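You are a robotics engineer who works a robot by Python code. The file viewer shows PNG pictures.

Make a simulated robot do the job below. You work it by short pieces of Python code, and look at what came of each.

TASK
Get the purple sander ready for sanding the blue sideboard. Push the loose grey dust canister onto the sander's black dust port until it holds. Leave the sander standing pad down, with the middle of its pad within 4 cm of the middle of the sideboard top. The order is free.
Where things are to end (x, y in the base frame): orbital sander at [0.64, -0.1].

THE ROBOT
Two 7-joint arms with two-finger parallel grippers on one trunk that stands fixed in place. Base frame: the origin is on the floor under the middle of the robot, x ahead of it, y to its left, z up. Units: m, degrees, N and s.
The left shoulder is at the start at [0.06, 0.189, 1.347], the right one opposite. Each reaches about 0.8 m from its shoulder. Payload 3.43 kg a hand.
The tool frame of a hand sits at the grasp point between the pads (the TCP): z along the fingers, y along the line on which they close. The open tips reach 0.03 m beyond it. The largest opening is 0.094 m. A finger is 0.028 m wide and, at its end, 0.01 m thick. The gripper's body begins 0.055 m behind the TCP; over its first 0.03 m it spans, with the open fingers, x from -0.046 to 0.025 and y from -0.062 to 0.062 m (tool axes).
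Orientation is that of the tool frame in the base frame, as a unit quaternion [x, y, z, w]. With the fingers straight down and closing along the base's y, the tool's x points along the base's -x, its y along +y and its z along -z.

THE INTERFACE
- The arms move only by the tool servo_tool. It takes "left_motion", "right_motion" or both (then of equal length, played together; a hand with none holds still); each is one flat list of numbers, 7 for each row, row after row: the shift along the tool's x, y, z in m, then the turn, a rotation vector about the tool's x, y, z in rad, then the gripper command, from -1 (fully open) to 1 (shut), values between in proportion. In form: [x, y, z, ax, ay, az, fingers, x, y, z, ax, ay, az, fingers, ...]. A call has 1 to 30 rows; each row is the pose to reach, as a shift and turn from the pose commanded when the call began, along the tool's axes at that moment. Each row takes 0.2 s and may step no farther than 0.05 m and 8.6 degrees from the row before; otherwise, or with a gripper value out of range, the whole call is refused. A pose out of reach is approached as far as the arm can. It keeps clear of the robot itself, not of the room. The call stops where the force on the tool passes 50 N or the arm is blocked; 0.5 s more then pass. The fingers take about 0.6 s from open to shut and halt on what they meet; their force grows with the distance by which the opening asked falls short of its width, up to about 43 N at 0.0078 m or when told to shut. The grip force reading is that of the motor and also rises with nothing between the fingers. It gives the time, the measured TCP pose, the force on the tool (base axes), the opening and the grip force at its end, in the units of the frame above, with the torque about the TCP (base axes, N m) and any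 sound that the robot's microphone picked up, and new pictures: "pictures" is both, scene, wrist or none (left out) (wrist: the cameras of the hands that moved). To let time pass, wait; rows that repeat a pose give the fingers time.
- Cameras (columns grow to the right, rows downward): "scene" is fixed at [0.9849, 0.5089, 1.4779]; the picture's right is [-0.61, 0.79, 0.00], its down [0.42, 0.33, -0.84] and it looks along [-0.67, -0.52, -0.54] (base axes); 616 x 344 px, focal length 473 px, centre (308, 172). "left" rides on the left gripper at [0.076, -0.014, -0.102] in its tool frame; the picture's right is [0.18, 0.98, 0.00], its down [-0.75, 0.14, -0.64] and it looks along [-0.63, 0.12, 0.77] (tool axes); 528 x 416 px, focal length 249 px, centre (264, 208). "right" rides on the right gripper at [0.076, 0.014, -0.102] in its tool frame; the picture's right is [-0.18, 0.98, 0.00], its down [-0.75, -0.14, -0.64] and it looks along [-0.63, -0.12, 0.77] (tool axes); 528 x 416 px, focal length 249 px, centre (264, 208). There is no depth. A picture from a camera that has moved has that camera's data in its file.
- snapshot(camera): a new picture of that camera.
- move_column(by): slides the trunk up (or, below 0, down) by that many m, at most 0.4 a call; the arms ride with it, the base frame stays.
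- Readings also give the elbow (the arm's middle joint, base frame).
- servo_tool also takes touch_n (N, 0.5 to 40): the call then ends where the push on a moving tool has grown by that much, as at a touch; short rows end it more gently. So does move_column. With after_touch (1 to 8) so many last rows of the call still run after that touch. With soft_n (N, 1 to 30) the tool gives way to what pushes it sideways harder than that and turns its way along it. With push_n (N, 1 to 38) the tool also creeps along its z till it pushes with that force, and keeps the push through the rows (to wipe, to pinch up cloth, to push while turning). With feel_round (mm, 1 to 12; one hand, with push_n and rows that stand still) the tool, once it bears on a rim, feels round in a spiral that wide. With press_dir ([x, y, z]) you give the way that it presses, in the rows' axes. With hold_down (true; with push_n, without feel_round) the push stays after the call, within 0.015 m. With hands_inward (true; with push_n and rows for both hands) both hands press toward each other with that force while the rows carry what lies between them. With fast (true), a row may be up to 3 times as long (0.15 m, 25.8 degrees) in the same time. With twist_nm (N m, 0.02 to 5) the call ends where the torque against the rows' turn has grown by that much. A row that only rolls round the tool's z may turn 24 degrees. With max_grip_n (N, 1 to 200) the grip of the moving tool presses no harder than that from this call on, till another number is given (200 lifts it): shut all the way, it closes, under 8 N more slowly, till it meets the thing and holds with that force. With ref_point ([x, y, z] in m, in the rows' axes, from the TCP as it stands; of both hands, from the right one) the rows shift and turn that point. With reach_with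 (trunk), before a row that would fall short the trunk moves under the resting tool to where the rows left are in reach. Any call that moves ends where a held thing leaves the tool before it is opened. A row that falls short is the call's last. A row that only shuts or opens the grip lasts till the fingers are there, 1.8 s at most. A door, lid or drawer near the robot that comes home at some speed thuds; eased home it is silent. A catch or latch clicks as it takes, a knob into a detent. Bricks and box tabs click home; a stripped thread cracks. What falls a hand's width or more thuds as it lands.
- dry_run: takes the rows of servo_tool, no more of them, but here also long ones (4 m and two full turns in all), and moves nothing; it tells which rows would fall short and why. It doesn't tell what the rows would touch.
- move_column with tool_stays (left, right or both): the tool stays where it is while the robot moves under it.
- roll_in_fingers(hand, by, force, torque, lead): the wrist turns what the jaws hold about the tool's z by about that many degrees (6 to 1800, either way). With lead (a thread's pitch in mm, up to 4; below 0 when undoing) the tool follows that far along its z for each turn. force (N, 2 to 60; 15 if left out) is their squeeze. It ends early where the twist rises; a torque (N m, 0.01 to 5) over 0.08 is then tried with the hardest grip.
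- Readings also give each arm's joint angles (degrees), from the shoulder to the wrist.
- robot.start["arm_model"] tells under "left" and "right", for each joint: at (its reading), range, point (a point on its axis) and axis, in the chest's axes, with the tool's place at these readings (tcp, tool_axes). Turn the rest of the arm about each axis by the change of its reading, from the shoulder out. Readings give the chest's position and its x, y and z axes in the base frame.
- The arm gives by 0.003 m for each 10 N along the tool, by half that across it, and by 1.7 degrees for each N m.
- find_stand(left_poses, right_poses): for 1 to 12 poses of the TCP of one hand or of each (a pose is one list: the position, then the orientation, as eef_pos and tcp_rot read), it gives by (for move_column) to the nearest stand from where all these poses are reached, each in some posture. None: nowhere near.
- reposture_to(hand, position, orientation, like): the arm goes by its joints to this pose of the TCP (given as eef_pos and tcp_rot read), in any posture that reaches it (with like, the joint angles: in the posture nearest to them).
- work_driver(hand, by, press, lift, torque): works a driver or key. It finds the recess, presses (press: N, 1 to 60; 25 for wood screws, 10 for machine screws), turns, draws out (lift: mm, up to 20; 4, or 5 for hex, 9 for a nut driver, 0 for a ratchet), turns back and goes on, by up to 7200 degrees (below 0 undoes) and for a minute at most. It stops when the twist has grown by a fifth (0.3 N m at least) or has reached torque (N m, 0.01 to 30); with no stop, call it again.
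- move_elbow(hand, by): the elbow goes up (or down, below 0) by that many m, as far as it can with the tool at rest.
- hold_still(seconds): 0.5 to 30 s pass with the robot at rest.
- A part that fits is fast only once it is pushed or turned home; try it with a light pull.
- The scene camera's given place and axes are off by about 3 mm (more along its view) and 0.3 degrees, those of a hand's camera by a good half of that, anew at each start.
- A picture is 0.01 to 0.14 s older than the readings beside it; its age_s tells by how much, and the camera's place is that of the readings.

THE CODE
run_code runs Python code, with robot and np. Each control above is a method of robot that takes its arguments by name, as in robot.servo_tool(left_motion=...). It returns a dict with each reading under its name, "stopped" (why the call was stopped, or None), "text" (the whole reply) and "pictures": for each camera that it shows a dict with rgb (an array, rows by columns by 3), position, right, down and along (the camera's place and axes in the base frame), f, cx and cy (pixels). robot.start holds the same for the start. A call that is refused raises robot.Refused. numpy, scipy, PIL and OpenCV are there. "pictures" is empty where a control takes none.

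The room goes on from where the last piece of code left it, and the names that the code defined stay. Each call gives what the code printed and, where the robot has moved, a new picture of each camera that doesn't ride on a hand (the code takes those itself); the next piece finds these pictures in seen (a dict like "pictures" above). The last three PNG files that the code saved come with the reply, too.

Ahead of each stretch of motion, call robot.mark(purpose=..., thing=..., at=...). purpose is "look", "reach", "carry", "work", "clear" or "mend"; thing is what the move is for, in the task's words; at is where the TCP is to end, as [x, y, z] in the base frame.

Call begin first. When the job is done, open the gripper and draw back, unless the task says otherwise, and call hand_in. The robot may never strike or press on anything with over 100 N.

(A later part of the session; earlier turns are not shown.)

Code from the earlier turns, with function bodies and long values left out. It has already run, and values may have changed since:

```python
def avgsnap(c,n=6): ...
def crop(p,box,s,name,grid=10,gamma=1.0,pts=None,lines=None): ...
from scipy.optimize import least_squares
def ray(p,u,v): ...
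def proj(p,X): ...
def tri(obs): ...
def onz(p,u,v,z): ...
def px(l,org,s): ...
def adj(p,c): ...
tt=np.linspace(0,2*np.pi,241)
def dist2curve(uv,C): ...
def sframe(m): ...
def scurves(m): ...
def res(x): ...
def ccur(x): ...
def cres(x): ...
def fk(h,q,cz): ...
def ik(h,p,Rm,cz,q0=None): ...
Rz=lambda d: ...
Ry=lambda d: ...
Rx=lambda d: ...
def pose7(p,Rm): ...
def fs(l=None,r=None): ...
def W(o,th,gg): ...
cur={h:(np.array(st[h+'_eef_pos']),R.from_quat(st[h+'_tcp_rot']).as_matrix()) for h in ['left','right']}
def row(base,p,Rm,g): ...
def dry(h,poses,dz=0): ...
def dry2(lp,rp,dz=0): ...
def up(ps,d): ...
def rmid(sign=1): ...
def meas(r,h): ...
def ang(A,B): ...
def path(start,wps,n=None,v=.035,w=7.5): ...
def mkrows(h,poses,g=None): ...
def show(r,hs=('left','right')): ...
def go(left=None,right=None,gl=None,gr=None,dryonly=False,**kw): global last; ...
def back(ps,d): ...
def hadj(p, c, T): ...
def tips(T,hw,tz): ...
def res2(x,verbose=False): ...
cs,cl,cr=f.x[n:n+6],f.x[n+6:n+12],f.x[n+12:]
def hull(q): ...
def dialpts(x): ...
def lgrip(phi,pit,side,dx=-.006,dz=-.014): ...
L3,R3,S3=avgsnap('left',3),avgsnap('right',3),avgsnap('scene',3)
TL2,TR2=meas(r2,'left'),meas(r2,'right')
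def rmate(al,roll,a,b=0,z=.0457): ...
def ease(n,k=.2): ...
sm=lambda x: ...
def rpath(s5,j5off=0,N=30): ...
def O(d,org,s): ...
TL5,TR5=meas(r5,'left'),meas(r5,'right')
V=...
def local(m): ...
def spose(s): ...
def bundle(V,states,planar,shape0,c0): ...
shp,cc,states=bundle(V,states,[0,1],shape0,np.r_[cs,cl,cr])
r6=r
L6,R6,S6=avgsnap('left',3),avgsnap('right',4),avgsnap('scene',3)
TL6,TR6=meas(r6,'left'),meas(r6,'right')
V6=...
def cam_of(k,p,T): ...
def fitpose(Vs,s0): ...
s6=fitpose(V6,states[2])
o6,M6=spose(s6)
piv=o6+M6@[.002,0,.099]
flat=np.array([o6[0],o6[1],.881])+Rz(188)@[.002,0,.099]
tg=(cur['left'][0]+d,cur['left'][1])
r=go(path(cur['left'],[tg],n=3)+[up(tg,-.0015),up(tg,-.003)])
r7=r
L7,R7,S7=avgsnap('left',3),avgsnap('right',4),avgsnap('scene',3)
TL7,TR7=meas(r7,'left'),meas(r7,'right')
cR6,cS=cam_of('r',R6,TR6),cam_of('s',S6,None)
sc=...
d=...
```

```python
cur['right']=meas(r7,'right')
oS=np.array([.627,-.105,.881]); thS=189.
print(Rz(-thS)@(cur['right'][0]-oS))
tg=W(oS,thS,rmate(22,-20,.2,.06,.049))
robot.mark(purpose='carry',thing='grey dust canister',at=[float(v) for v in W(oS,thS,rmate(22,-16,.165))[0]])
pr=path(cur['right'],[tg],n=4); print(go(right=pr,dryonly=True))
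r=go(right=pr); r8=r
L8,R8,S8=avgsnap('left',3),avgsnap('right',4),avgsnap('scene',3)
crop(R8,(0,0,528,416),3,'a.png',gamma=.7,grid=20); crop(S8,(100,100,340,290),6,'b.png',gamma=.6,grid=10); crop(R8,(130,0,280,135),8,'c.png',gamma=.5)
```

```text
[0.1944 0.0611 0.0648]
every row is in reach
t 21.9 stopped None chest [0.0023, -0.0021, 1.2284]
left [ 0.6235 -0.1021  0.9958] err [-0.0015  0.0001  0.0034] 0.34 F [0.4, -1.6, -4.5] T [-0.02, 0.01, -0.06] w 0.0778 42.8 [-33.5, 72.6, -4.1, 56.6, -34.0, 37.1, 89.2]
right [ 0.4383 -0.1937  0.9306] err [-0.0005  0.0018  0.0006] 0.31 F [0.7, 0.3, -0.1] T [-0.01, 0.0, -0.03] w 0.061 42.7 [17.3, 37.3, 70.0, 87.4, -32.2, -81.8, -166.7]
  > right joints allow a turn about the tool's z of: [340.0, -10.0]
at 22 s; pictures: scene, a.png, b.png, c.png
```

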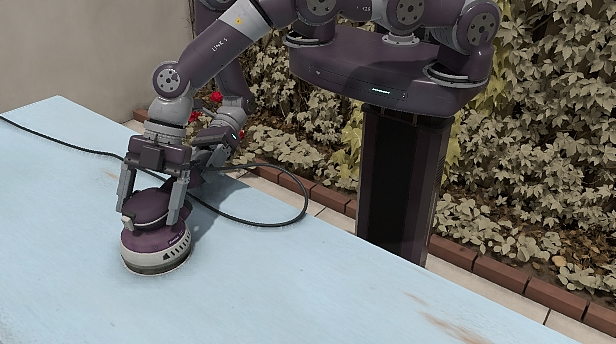

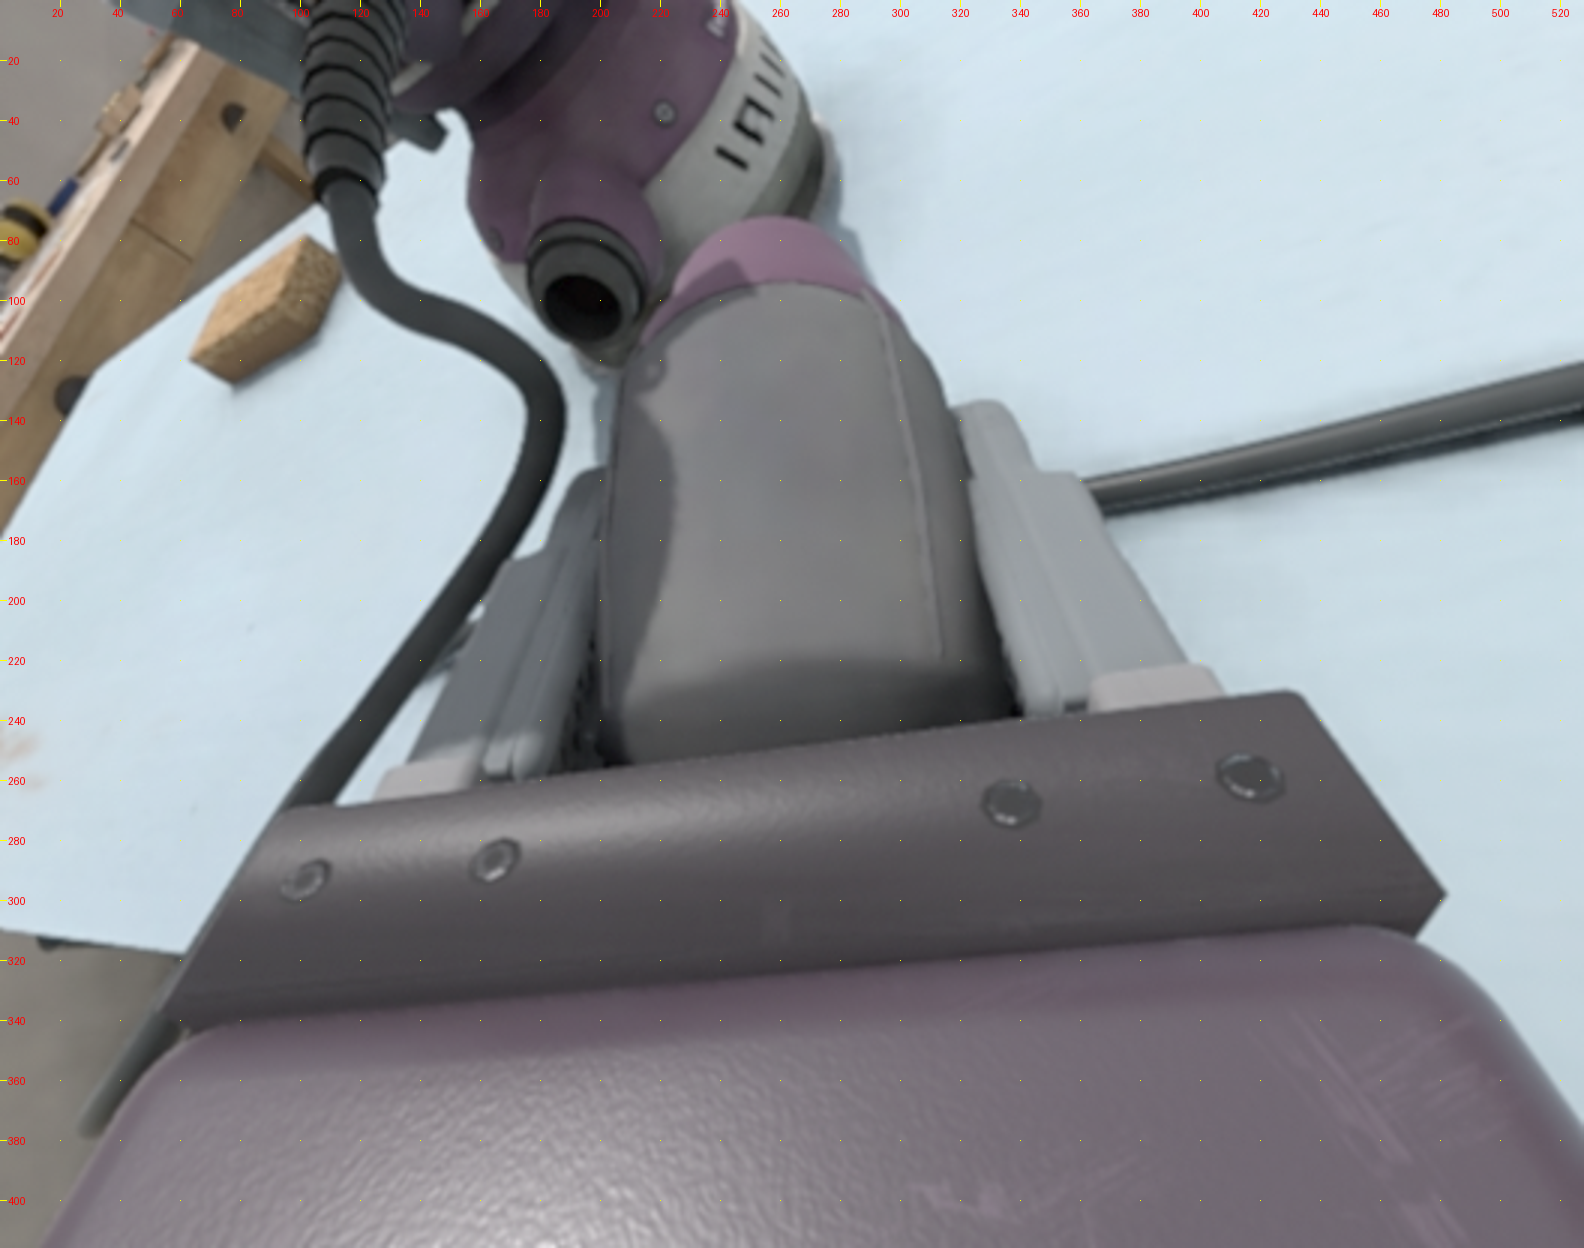

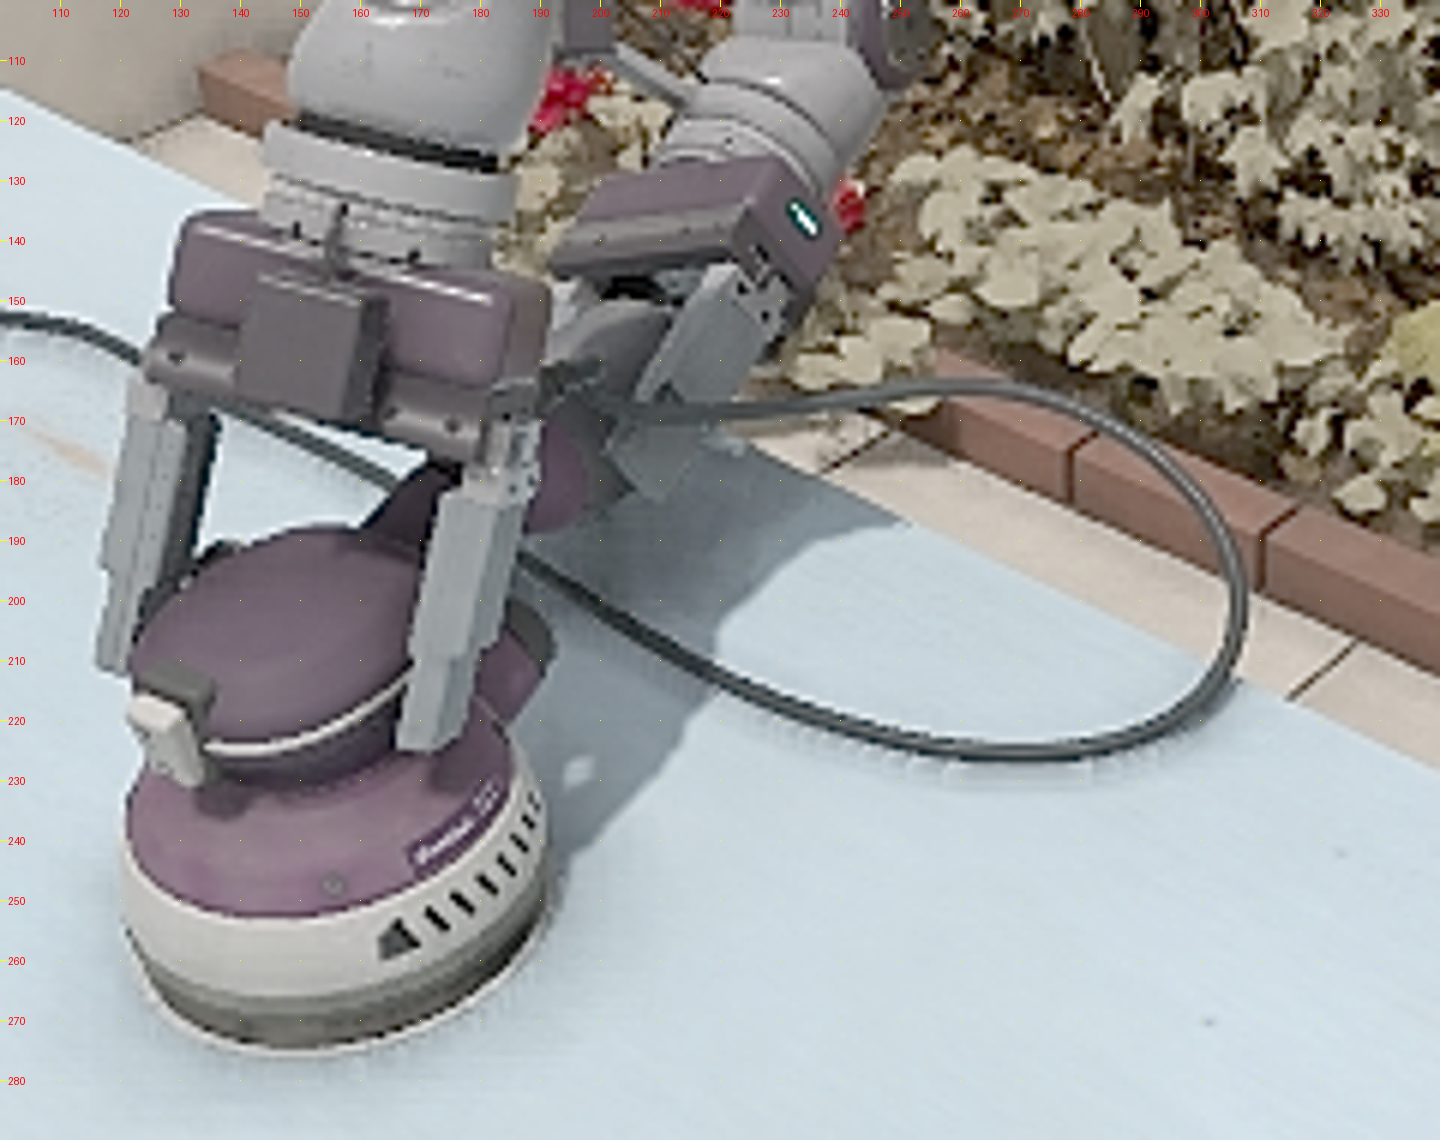

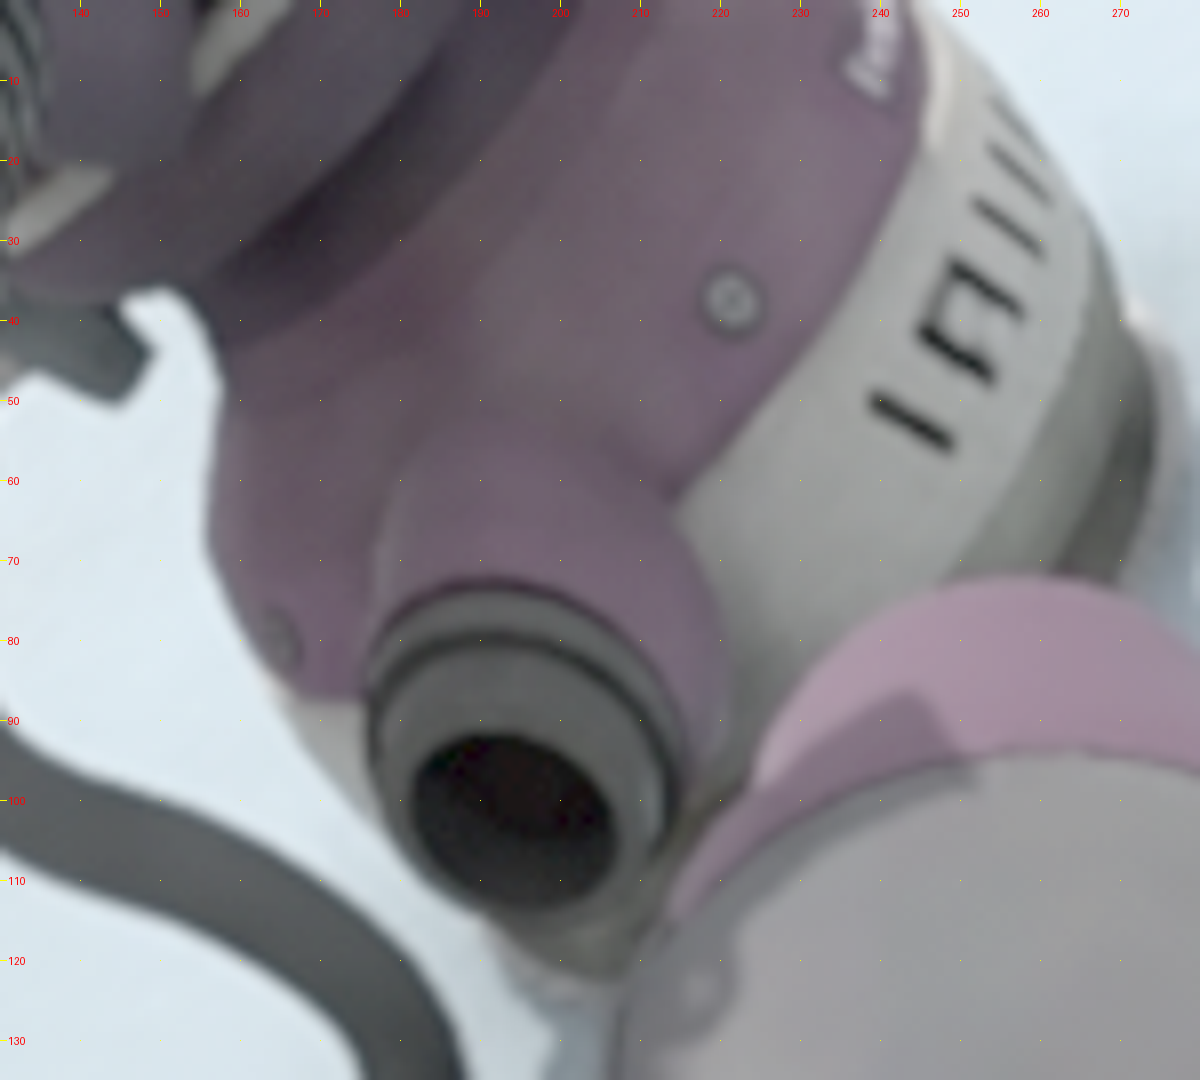

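```python
TL8,TR8=meas(r8,'left'),meas(r8,'right')
V7=[('r',R7,TR7,0,O(dict(srp=[(647,348)],pg=[(836,100),(830,185),(797,275),(745,365),(680,450),(610,527)],p1=[(308,695),(350,648),(420,626),(490,638),(545,672),(583,710)],bore=[(346,840),(370,797),(425,777),(480,785),(405,925),(362,890)],st=[(150,155),(210,80),(265,12)]),(150,10),8)),
 ('l',L7,TL7,0,O(dict(srp=[(628,35)],st=[(475,346),(540,321),(600,315),(670,327),(735,352)],p1=[(975,5),(1003,43),(1040,64),(1080,72)],cr=[(835,342),(805,378),(796,415),(807,463),(842,500),(885,514)]),(60,0),3))]
V8=[('r',R8,TR8,0,O(dict(srp=[(731,300)],pg=[(927,70),(918,150),(880,245),(825,335),(760,420),(695,485)],p1=[(370,645),(415,597),(490,575),(560,588),(625,632),(672,695)],bore=[(411,800),(435,755),(492,733),(555,747),(600,788),(616,840),(592,890),(535,908),(470,892),(427,850)],st=[(205,65),(265,8),(25,228),(90,180)]),(130,0),8)),
 ('s',S8,None,0,O(dict(sfm=[(335,885)],pg=[(126,835),(150,878),(200,906),(280,918),(360,906),(430,878),(485,835),(512,780)],st=[(212,745),(260,750),(310,740),(360,713),(405,682)],pad=[(160,980),(210,1028),(290,1049),(370,1037),(450,1000),(525,935)]),(100,100),6))]
s7=fitpose(V7,s6); s8=fitpose(V8,s6); s8r=fitpose(V8[:1],s8)
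s6r=fitpose(V6[1:2],s6); s7r=fitpose(V7[:1],s7); s5r=fitpose([V[7]],states[2])
fp=np.array([[.014,-.031,.029],[.014,-.041,.025],[.014,-.041,.005],[.014,-.046,0],[.014,-.046,-.03]])
for nm,s,T in [(5,s5r,TR5),(6,s6r,TR6),(7,s7r,TR7),(8,s8r,TR8)]:
    o,M=spose(s); print(nm,((T[0]+fp@T[1].T-o)@M).round(3).tolist())
cR8=cam_of('r',R8,TR8); o8,M8=spose(s8)
sc=px([(530,395),(570,385),(610,398),(670,410),(740,412),(830,402),(900,388),(980,385),(1060,402),(1150,455),(1215,525),(1240,610),(1205,695),(1110,743),(1000,752),(860,735),(730,685),(600,612),(520,560)],(100,100),6)
for uv in px([(345,120),(347,185),(357,245),(400,303),(470,332),(525,370),(547,420),(530,490),(475,585),(400,680),(315,790)],(0,0),3):
    oo,d=ray(cR8,*uv); ts=np.linspace(.08,.45,741); X=oo+ts[:,None]*d; e=np.abs(dist2curve(proj(cS,X),sc))
    ii=[i for i in range(1,len(e)-1) if e[i]<=e[i-1] and e[i]<=e[i+1] and e[i]<4]
    print(uv,[((X[i]-o8)@M8).round(3) for i in ii])
crop(L8,(0,0,528,300),3,'a.png',gamma=.6,grid=20)
```

```text
[ 0.6286 -0.1065  0.885 ] [188.3395  -1.5552   0.8851] 1.71
[ 0.629  -0.1047  0.8809] [188.8333  -0.205    0.2857] 0.87
[ 0.6294 -0.1034  0.8799] [189.2525  -0.7131   0.2712] 0.56
[ 0.6282 -0.103   0.887 ] [189.0504  -3.3094   0.5091] 0.53
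[ 0.6289 -0.103   0.886 ] [189.302   -1.0997  -1.3186] 0.49
[ 0.6356 -0.0953  0.8937] [188.1666  -2.2362  -0.8063] 0.51
5 [[0.172, 0.041, 0.062], [0.176, 0.033, 0.067], [0.195, 0.036, 0.073], [0.2, 0.032, 0.077], [0.228, 0.037, 0.086]]
6 [[0.167, 0.036, 0.064], [0.171, 0.027, 0.069], [0.19, 0.03, 0.075], [0.194, 0.027, 0.079], [0.223, 0.031, 0.087]]
7 [[0.166, 0.033, 0.072], [0.17, 0.024, 0.077], [0.189, 0.027, 0.083], [0.193, 0.023, 0.087], [0.221, 0.027, 0.097]]
8 [[0.172, 0.03, 0.061], [0.175, 0.022, 0.066], [0.194, 0.024, 0.073], [0.199, 0.02, 0.076], [0.227, 0.024, 0.086]]
[115.  40.] [array([0.121, 0.013, 0.115]), array([ 0.06 , -0.027,  0.104])]
[115.6667  61.6667] [array([0.134, 0.012, 0.111]), array([ 0.067, -0.037,  0.095])]
[119.      81.6667] [array([0.142, 0.01 , 0.106]), array([ 0.072, -0.046,  0.085])]
[133.3333 101.    ] [array([0.152, 0.014, 0.099]), array([ 0.083, -0.044,  0.072])]
[156.6667 110.6667] [array([0.16 , 0.025, 0.092]), array([ 0.095, -0.026,  0.061])]
[175.     123.3333] [array([0.167, 0.032, 0.086]), array([ 0.106, -0.016,  0.051])]
[182.3333 140.    ] [array([0.174, 0.032, 0.08 ]), array([ 0.114, -0.018,  0.04 ])]
[176.6667 163.3333] [array([0.181, 0.024, 0.075]), array([ 0.122, -0.037,  0.027])]
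[158.3333 195.    ] [array([0.193, 0.008, 0.071]), array([ 0.132, -0.077,  0.013])]
[133.3333 226.6667] [array([ 0.205, -0.011,  0.07 ]), array([ 0.15 , -0.121,  0.004])]
[105.     263.3333] [array([ 0.222, -0.03 ,  0.07 ]), array([ 0.18 , -0.164,  0.001])]
at 22 s; pictures: a.png
```

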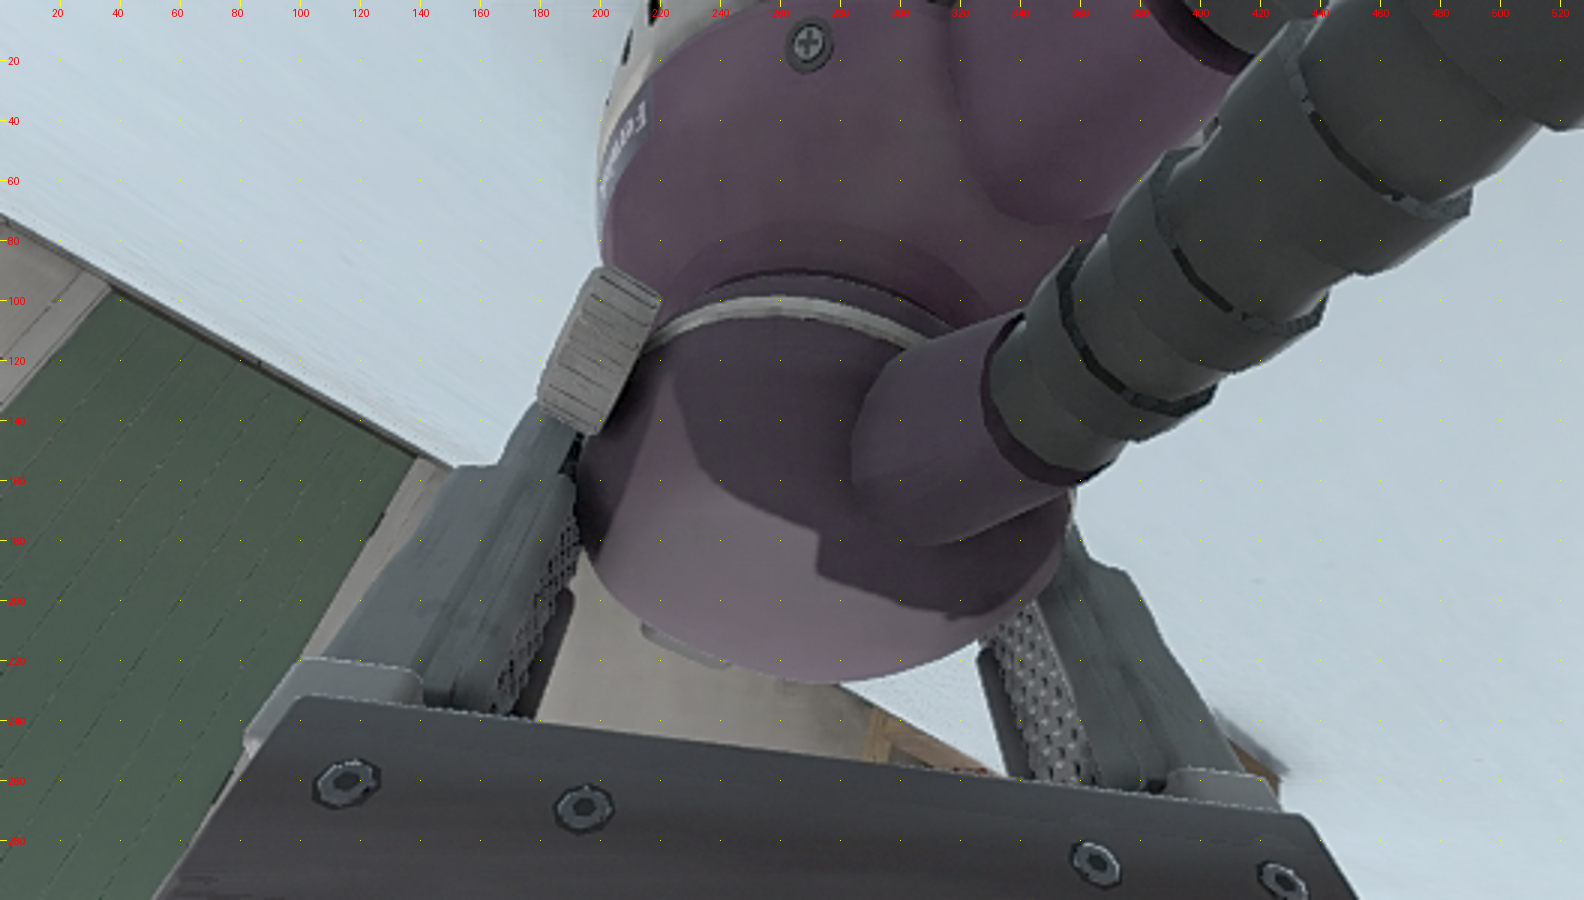

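```python
cR3=cam_of('r',R3,TR2)
mo=px([(290,288),(320,232),(350,190),(405,153),(470,124),(540,111),(610,115),(670,133),(725,158),(770,196),(812,245)],(195,60),9)
mi=px([(190,478),(250,415),(320,368),(405,330),(495,308),(590,299),(680,303),(770,324),(820,340)],(195,60),9)
circ=lambda x,y,z,r:np.c_[x+r*np.cos(tt),y+r*np.sin(tt),z+0*tt]
for cam,nm in [(cR3,'cal'),(hadj(R3,cr,TR2),'cal1'),(R3,'raw')]:
  for z in [.879,.881]:
    f1=least_squares(lambda x:dist2curve(mo,proj(cam,circ(x[0],x[1],z,x[2]))),[.602,-.221,.02],x_scale=.01)
    f2=least_squares(lambda x:np.r_[dist2curve(mo,proj(cam,circ(x[0],x[1],z,x[2]))),dist2curve(mi,proj(cam,circ(x[0],x[1],z+x[3],x[4])))],[.602,-.221,.02,.025,.027],x_scale=.01)
    print(nm,z,f1.x,f1.fun.std().round(2),f2.x,f2.fun.std().round(2),(np.r_[f2.x[:2],z]-TR2[0])@TR2[1])
print(TR2[0],-TR2[1][2])
for s in (s8,s8r):
    o,M=spose(s); print('port tip',o+M@[shp['d2'],0,shp['hp']])
crop(S3,(100,160,170,235),12,'a.png',gamma=.7,lines=[proj(cS,circ(.602,-.2215,.8805,.0205))])
```

```text
cal 0.879 [ 0.6018 -0.2204  0.0194] 0.22 [ 0.6018 -0.2205  0.0194  0.0302  0.0287] 0.21 [0.0272 0.0006 0.0621]
cal 0.881 [ 0.6003 -0.2202  0.0191] 0.22 [ 0.6002 -0.2202  0.0191  0.0297  0.0283] 0.21 [0.0279 0.0008 0.0597]
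cal1 0.879 [ 0.603  -0.2211  0.0193] 0.22 [ 0.603  -0.2211  0.0194  0.0299  0.0287] 0.21 [ 0.026  -0.      0.0626]
cal1 0.881 [ 0.6014 -0.2208  0.019 ] 0.22 [ 0.6014 -0.2209  0.0191  0.0294  0.0282] 0.21 [0.0268 0.0002 0.0601]
raw 0.879 [ 0.6013 -0.2197  0.0197] 0.22 [ 0.6013 -0.2198  0.0197  0.0304  0.0291] 0.2 [0.0277 0.0013 0.0619]
raw 0.881 [ 0.5997 -0.2194  0.0194] 0.22 [ 0.5997 -0.2195  0.0194  0.03    0.0286] 0.2 [0.0284 0.0015 0.0595]
[ 0.6035 -0.2215  0.9468] [ 0.3769 -0.0049  0.9263]
port tip [ 0.541  -0.1181  0.928 ]
port tip [ 0.5419 -0.1174  0.9277]
at 22 s; pictures: a.png
```

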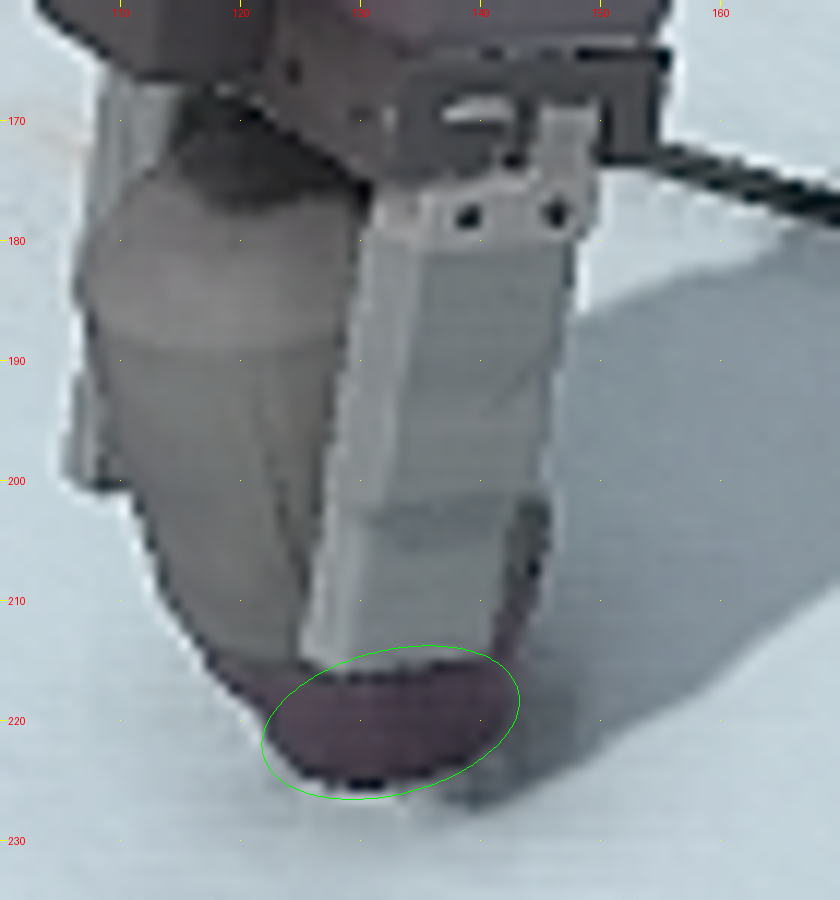

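```python
mT=np.array([.027,.0004,.061]); axT=np.array([.377,0,.9263]); AL=np.degrees(np.arctan2(axT[0],axT[2]))
oS=np.array([.6292,-.1042,.8808]); thS=189.; HP=.0468
def mouthpose(a,b=0,z=None,roll=-18):
    p,G=W(oS,thS,rmate(AL,roll,a,b,HP if z is None else z)); return p-G@mT,G
def where(r):
    T=meas(r,'right'); m_=Rz(-thS)@(T[0]+T[1]@mT-oS); ax=Rz(-thS)@T[1]@axT
    print('mouth',m_,'axis',ax,'F',(Rz(-thS)@r['right_ft_force']).round(1),'left',Rz(-thS)@(meas(r,'left')[0]-oS),(Rz(-thS)@r['left_ft_force']).round(1))
where(r8)
robot.mark(purpose='work',thing='purple sander',at=[float(v) for v in TL8[0]])
r=go([up(cur['left'],-.0025),up(cur['left'],-.0045)])
robot.mark(purpose='carry',thing='grey dust canister',at=[float(v) for v in mouthpose(.11)[0]])
pr=path(cur['right'],[mouthpose(.141,.03,.046,-19),mouthpose(.131,.006,.046),mouthpose(.11)],n=12)
t=go(right=pr,dryonly=True); print(t)
if 'every row' in t:
    r=go(right=pr,touch_n=8); r9=r; where(r)
    L9,R9,S9=avgsnap('left',3),avgsnap('right',4),avgsnap('scene',3)
    crop(R9,(0,0,528,416),3,'a.png',gamma=.7,grid=20); crop(S9,(100,100,340,290),6,'b.png',gamma=.6,grid=10); crop(R9,(180,0,330,120),8,'c.png',gamma=.5)
```

```text
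mouth [0.1359 0.0596 0.0516] axis [-1.0001  0.0002  0.0012] F [-0.7 -0.2 -0.1] left [ 0.0053 -0.003   0.115 ] [-0.1  1.6 -4.5]
t 22.6 stopped None chest [0.0021, -0.0015, 1.2284]
left [ 0.6257 -0.1024  0.9961] err [ 0.0007 -0.0002  0.0082] 0.49 F [1.4, -1.1, 6.7] T [0.57, 0.34, -0.05] w 0.0778 42.8 [-33.6, 73.5, -4.5, 55.4, -33.8, 38.0, 88.7]
right [ 0.4375 -0.1955  0.9305] err [-0.0013  0.      0.0005] 0.31 F [0.4, -0.8, -1.1] T [0.0, 0.03, 0.01] w 0.061 42.0 [17.4, 37.3, 70.0, 87.3, -32.3, -81.8, -166.7]
  > left joints allow a turn about the tool's z of: [260.0, -80.0]
every row is in reach
t 27.1 stopped None chest [0.0022, -0.001, 1.2282]
left [ 0.6258 -0.1025  0.996 ] err [ 0.0008 -0.0003  0.0081] 0.47 F [0.4, 0.2, 7.7] T [0.52, 0.33, -0.14] w 0.0778 42.0 [-33.6, 73.6, -4.6, 55.2, -33.6, 38.2, 88.4]
right [ 0.4559 -0.1302  0.9273] err [0.0014 0.0006 0.0015] 0.29 F [0.2, -0.8, -1.0] T [0.02, -0.01, -0.02] w 0.061 42.3 [-1.8, 38.1, 69.8, 85.4, -13.5, -82.1, -163.9]
  > right joints allow a turn about the tool's z of: [330.0, -10.0]
mouth [ 0.1086 -0.0002  0.0484] axis [-1.0001  0.0036  0.0017] F [-0.1  0.8 -1. ] left [ 0.0031 -0.0022  0.1152] [-0.4 -0.1  7.7]
at 27 s; pictures: scene, a.png, b.png, c.png
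```

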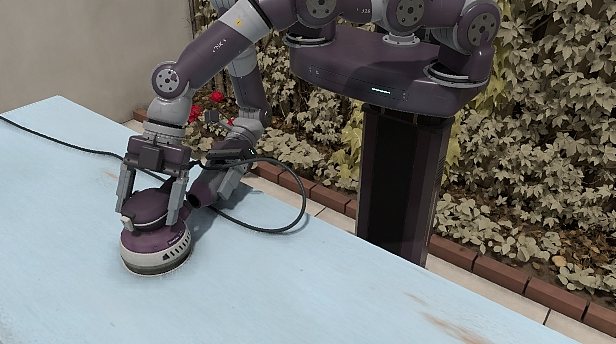

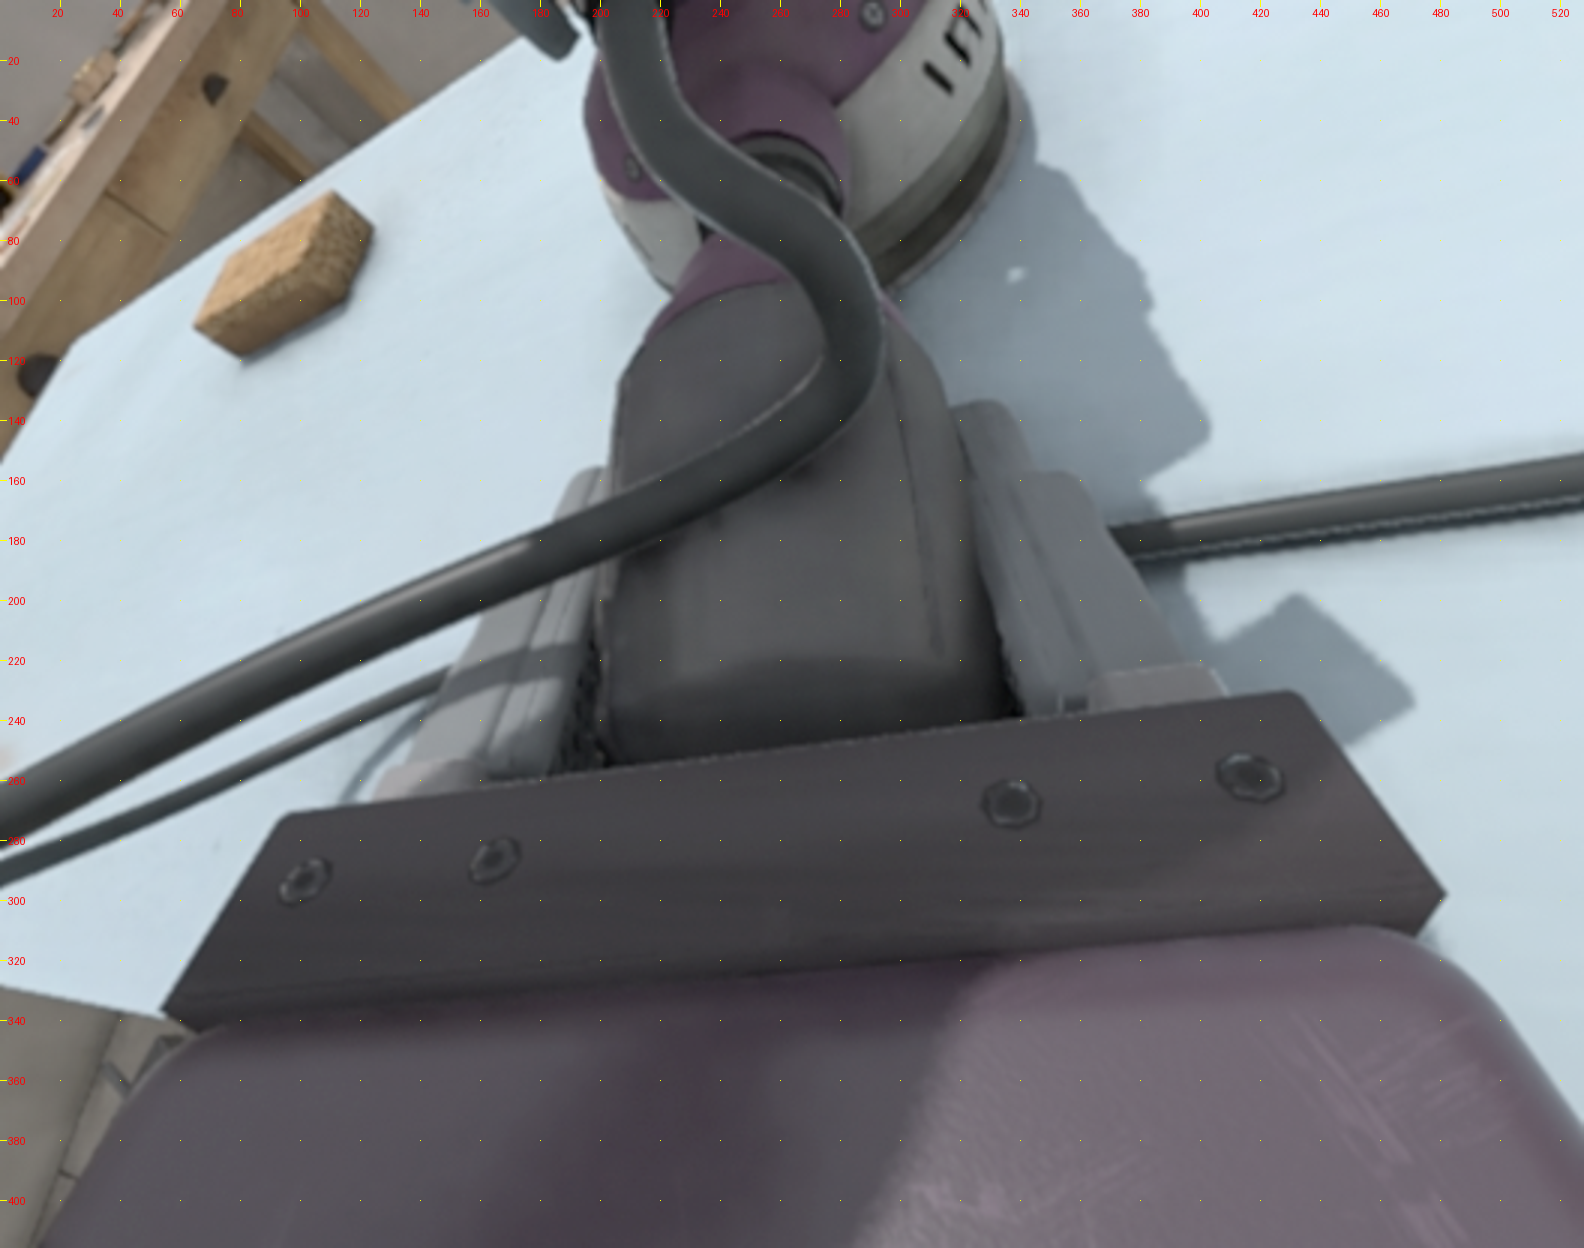

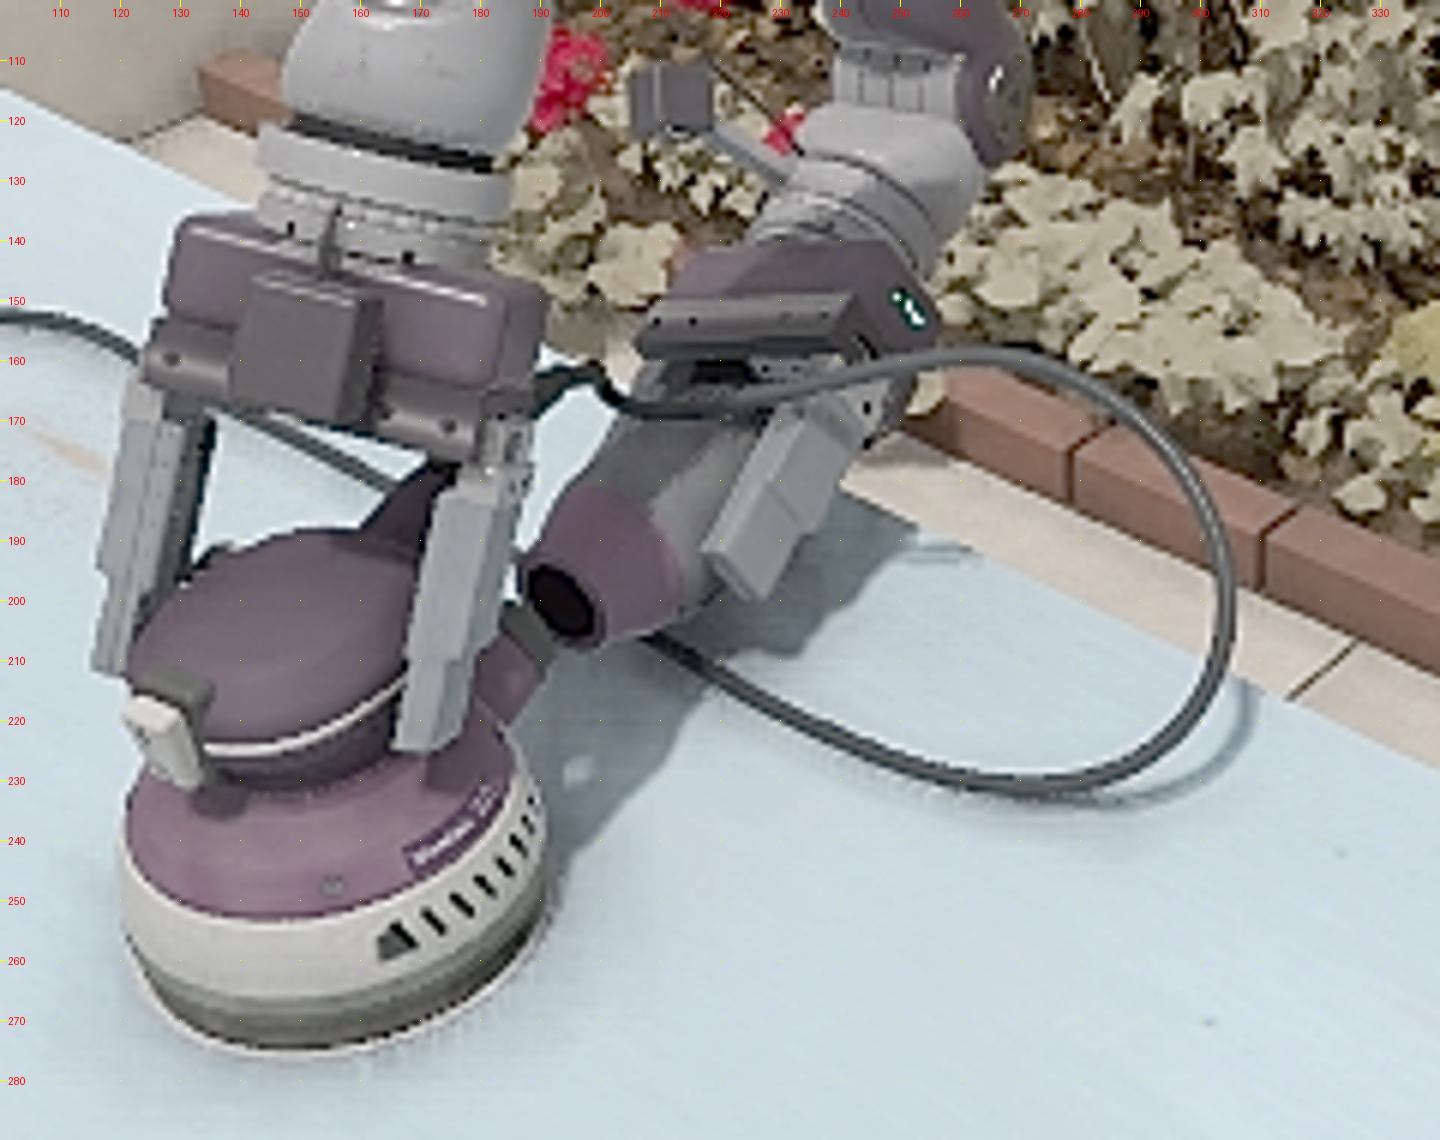

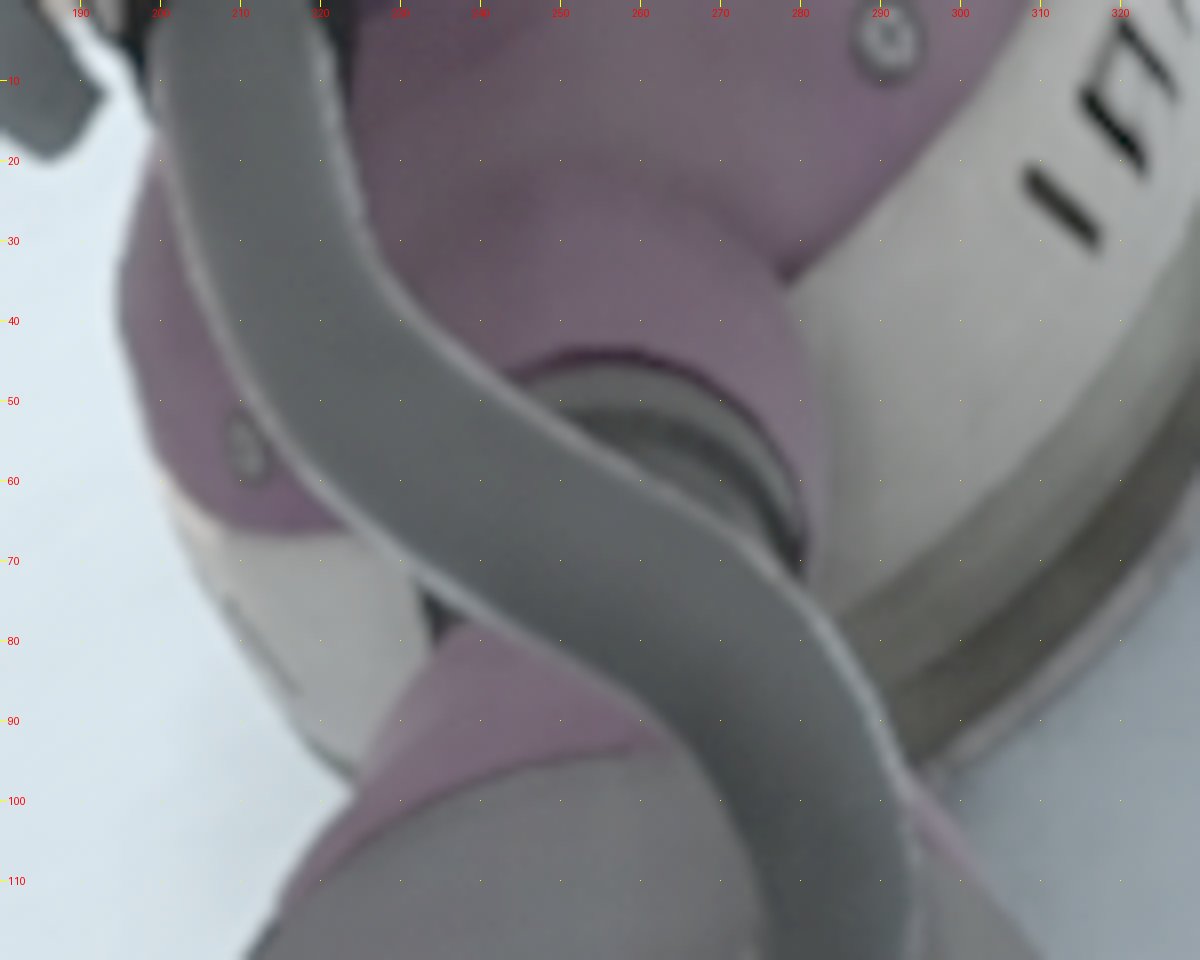

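```python
TR9=meas(r9,'right'); cR9=cam_of('r',R9,TR9)
V9=[('r',R9,TR9,0,O(dict(srp=[(888,38)],srm=[(248,448)],pg=[(1015,20),(965,105),(900,182),(810,268),(320,534),(250,532),(200,513)],p1=[(520,368),(565,350),(620,345),(690,362),(750,405),(790,460)]),(180,0),8))]
s9=fitpose(V9+V8[:1],s8r); s9b=fitpose(V9,s8r)
for s in (s9,s9b):
    o,M=spose(s); print('port tip in S frame',Rz(-thS)@(o+M@[shp['d2'],0,shp['hp']]-oS))
C=local(shp); Cw={k:v@Rz(thS).T+oS for k,v in C.items()}
def mcirc(T,r,d=0):
    e1=np.array([0,1.,0]); e2=np.cross(axT,e1)
    return T[0]+(mT-d*axT+r*np.outer(np.cos(tt),e1)+r*np.outer(np.sin(tt),e2))@T[1].T
crop(R9,(180,0,330,120),8,'a.png',gamma=.5,lines=[proj(cR9,Cw[k]) for k in ('p1','p2','pg')]+[proj(cR9,mcirc(TR9,.0193))],pts=proj(cR9,np.r_[Cw['srp'],Cw['srm']]))
crop(S9,(165,170,235,230),18,'b.png',gamma=.5,grid=5,lines=[proj(cS,Cw[k]) for k in ('p1','p2')]+[proj(cS,mcirc(TR9,.0193)),proj(cS,mcirc(TR9,.0285,.03))])
crop(S9,(165,170,235,230),18,'c.png',gamma=.5,grid=5)
```

```text
[ 0.63   -0.1032  0.8801] [189.1385  -0.4465   0.014 ] 0.69
[ 0.6331 -0.1008  0.8783] [190.0107  -0.4732  -0.5886] 0.38
port tip in S frame [ 0.0879 -0.0006  0.0468]
port tip in S frame [ 0.0844 -0.0007  0.045 ]
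at 27 s; pictures: a.png, b.png, c.png
```

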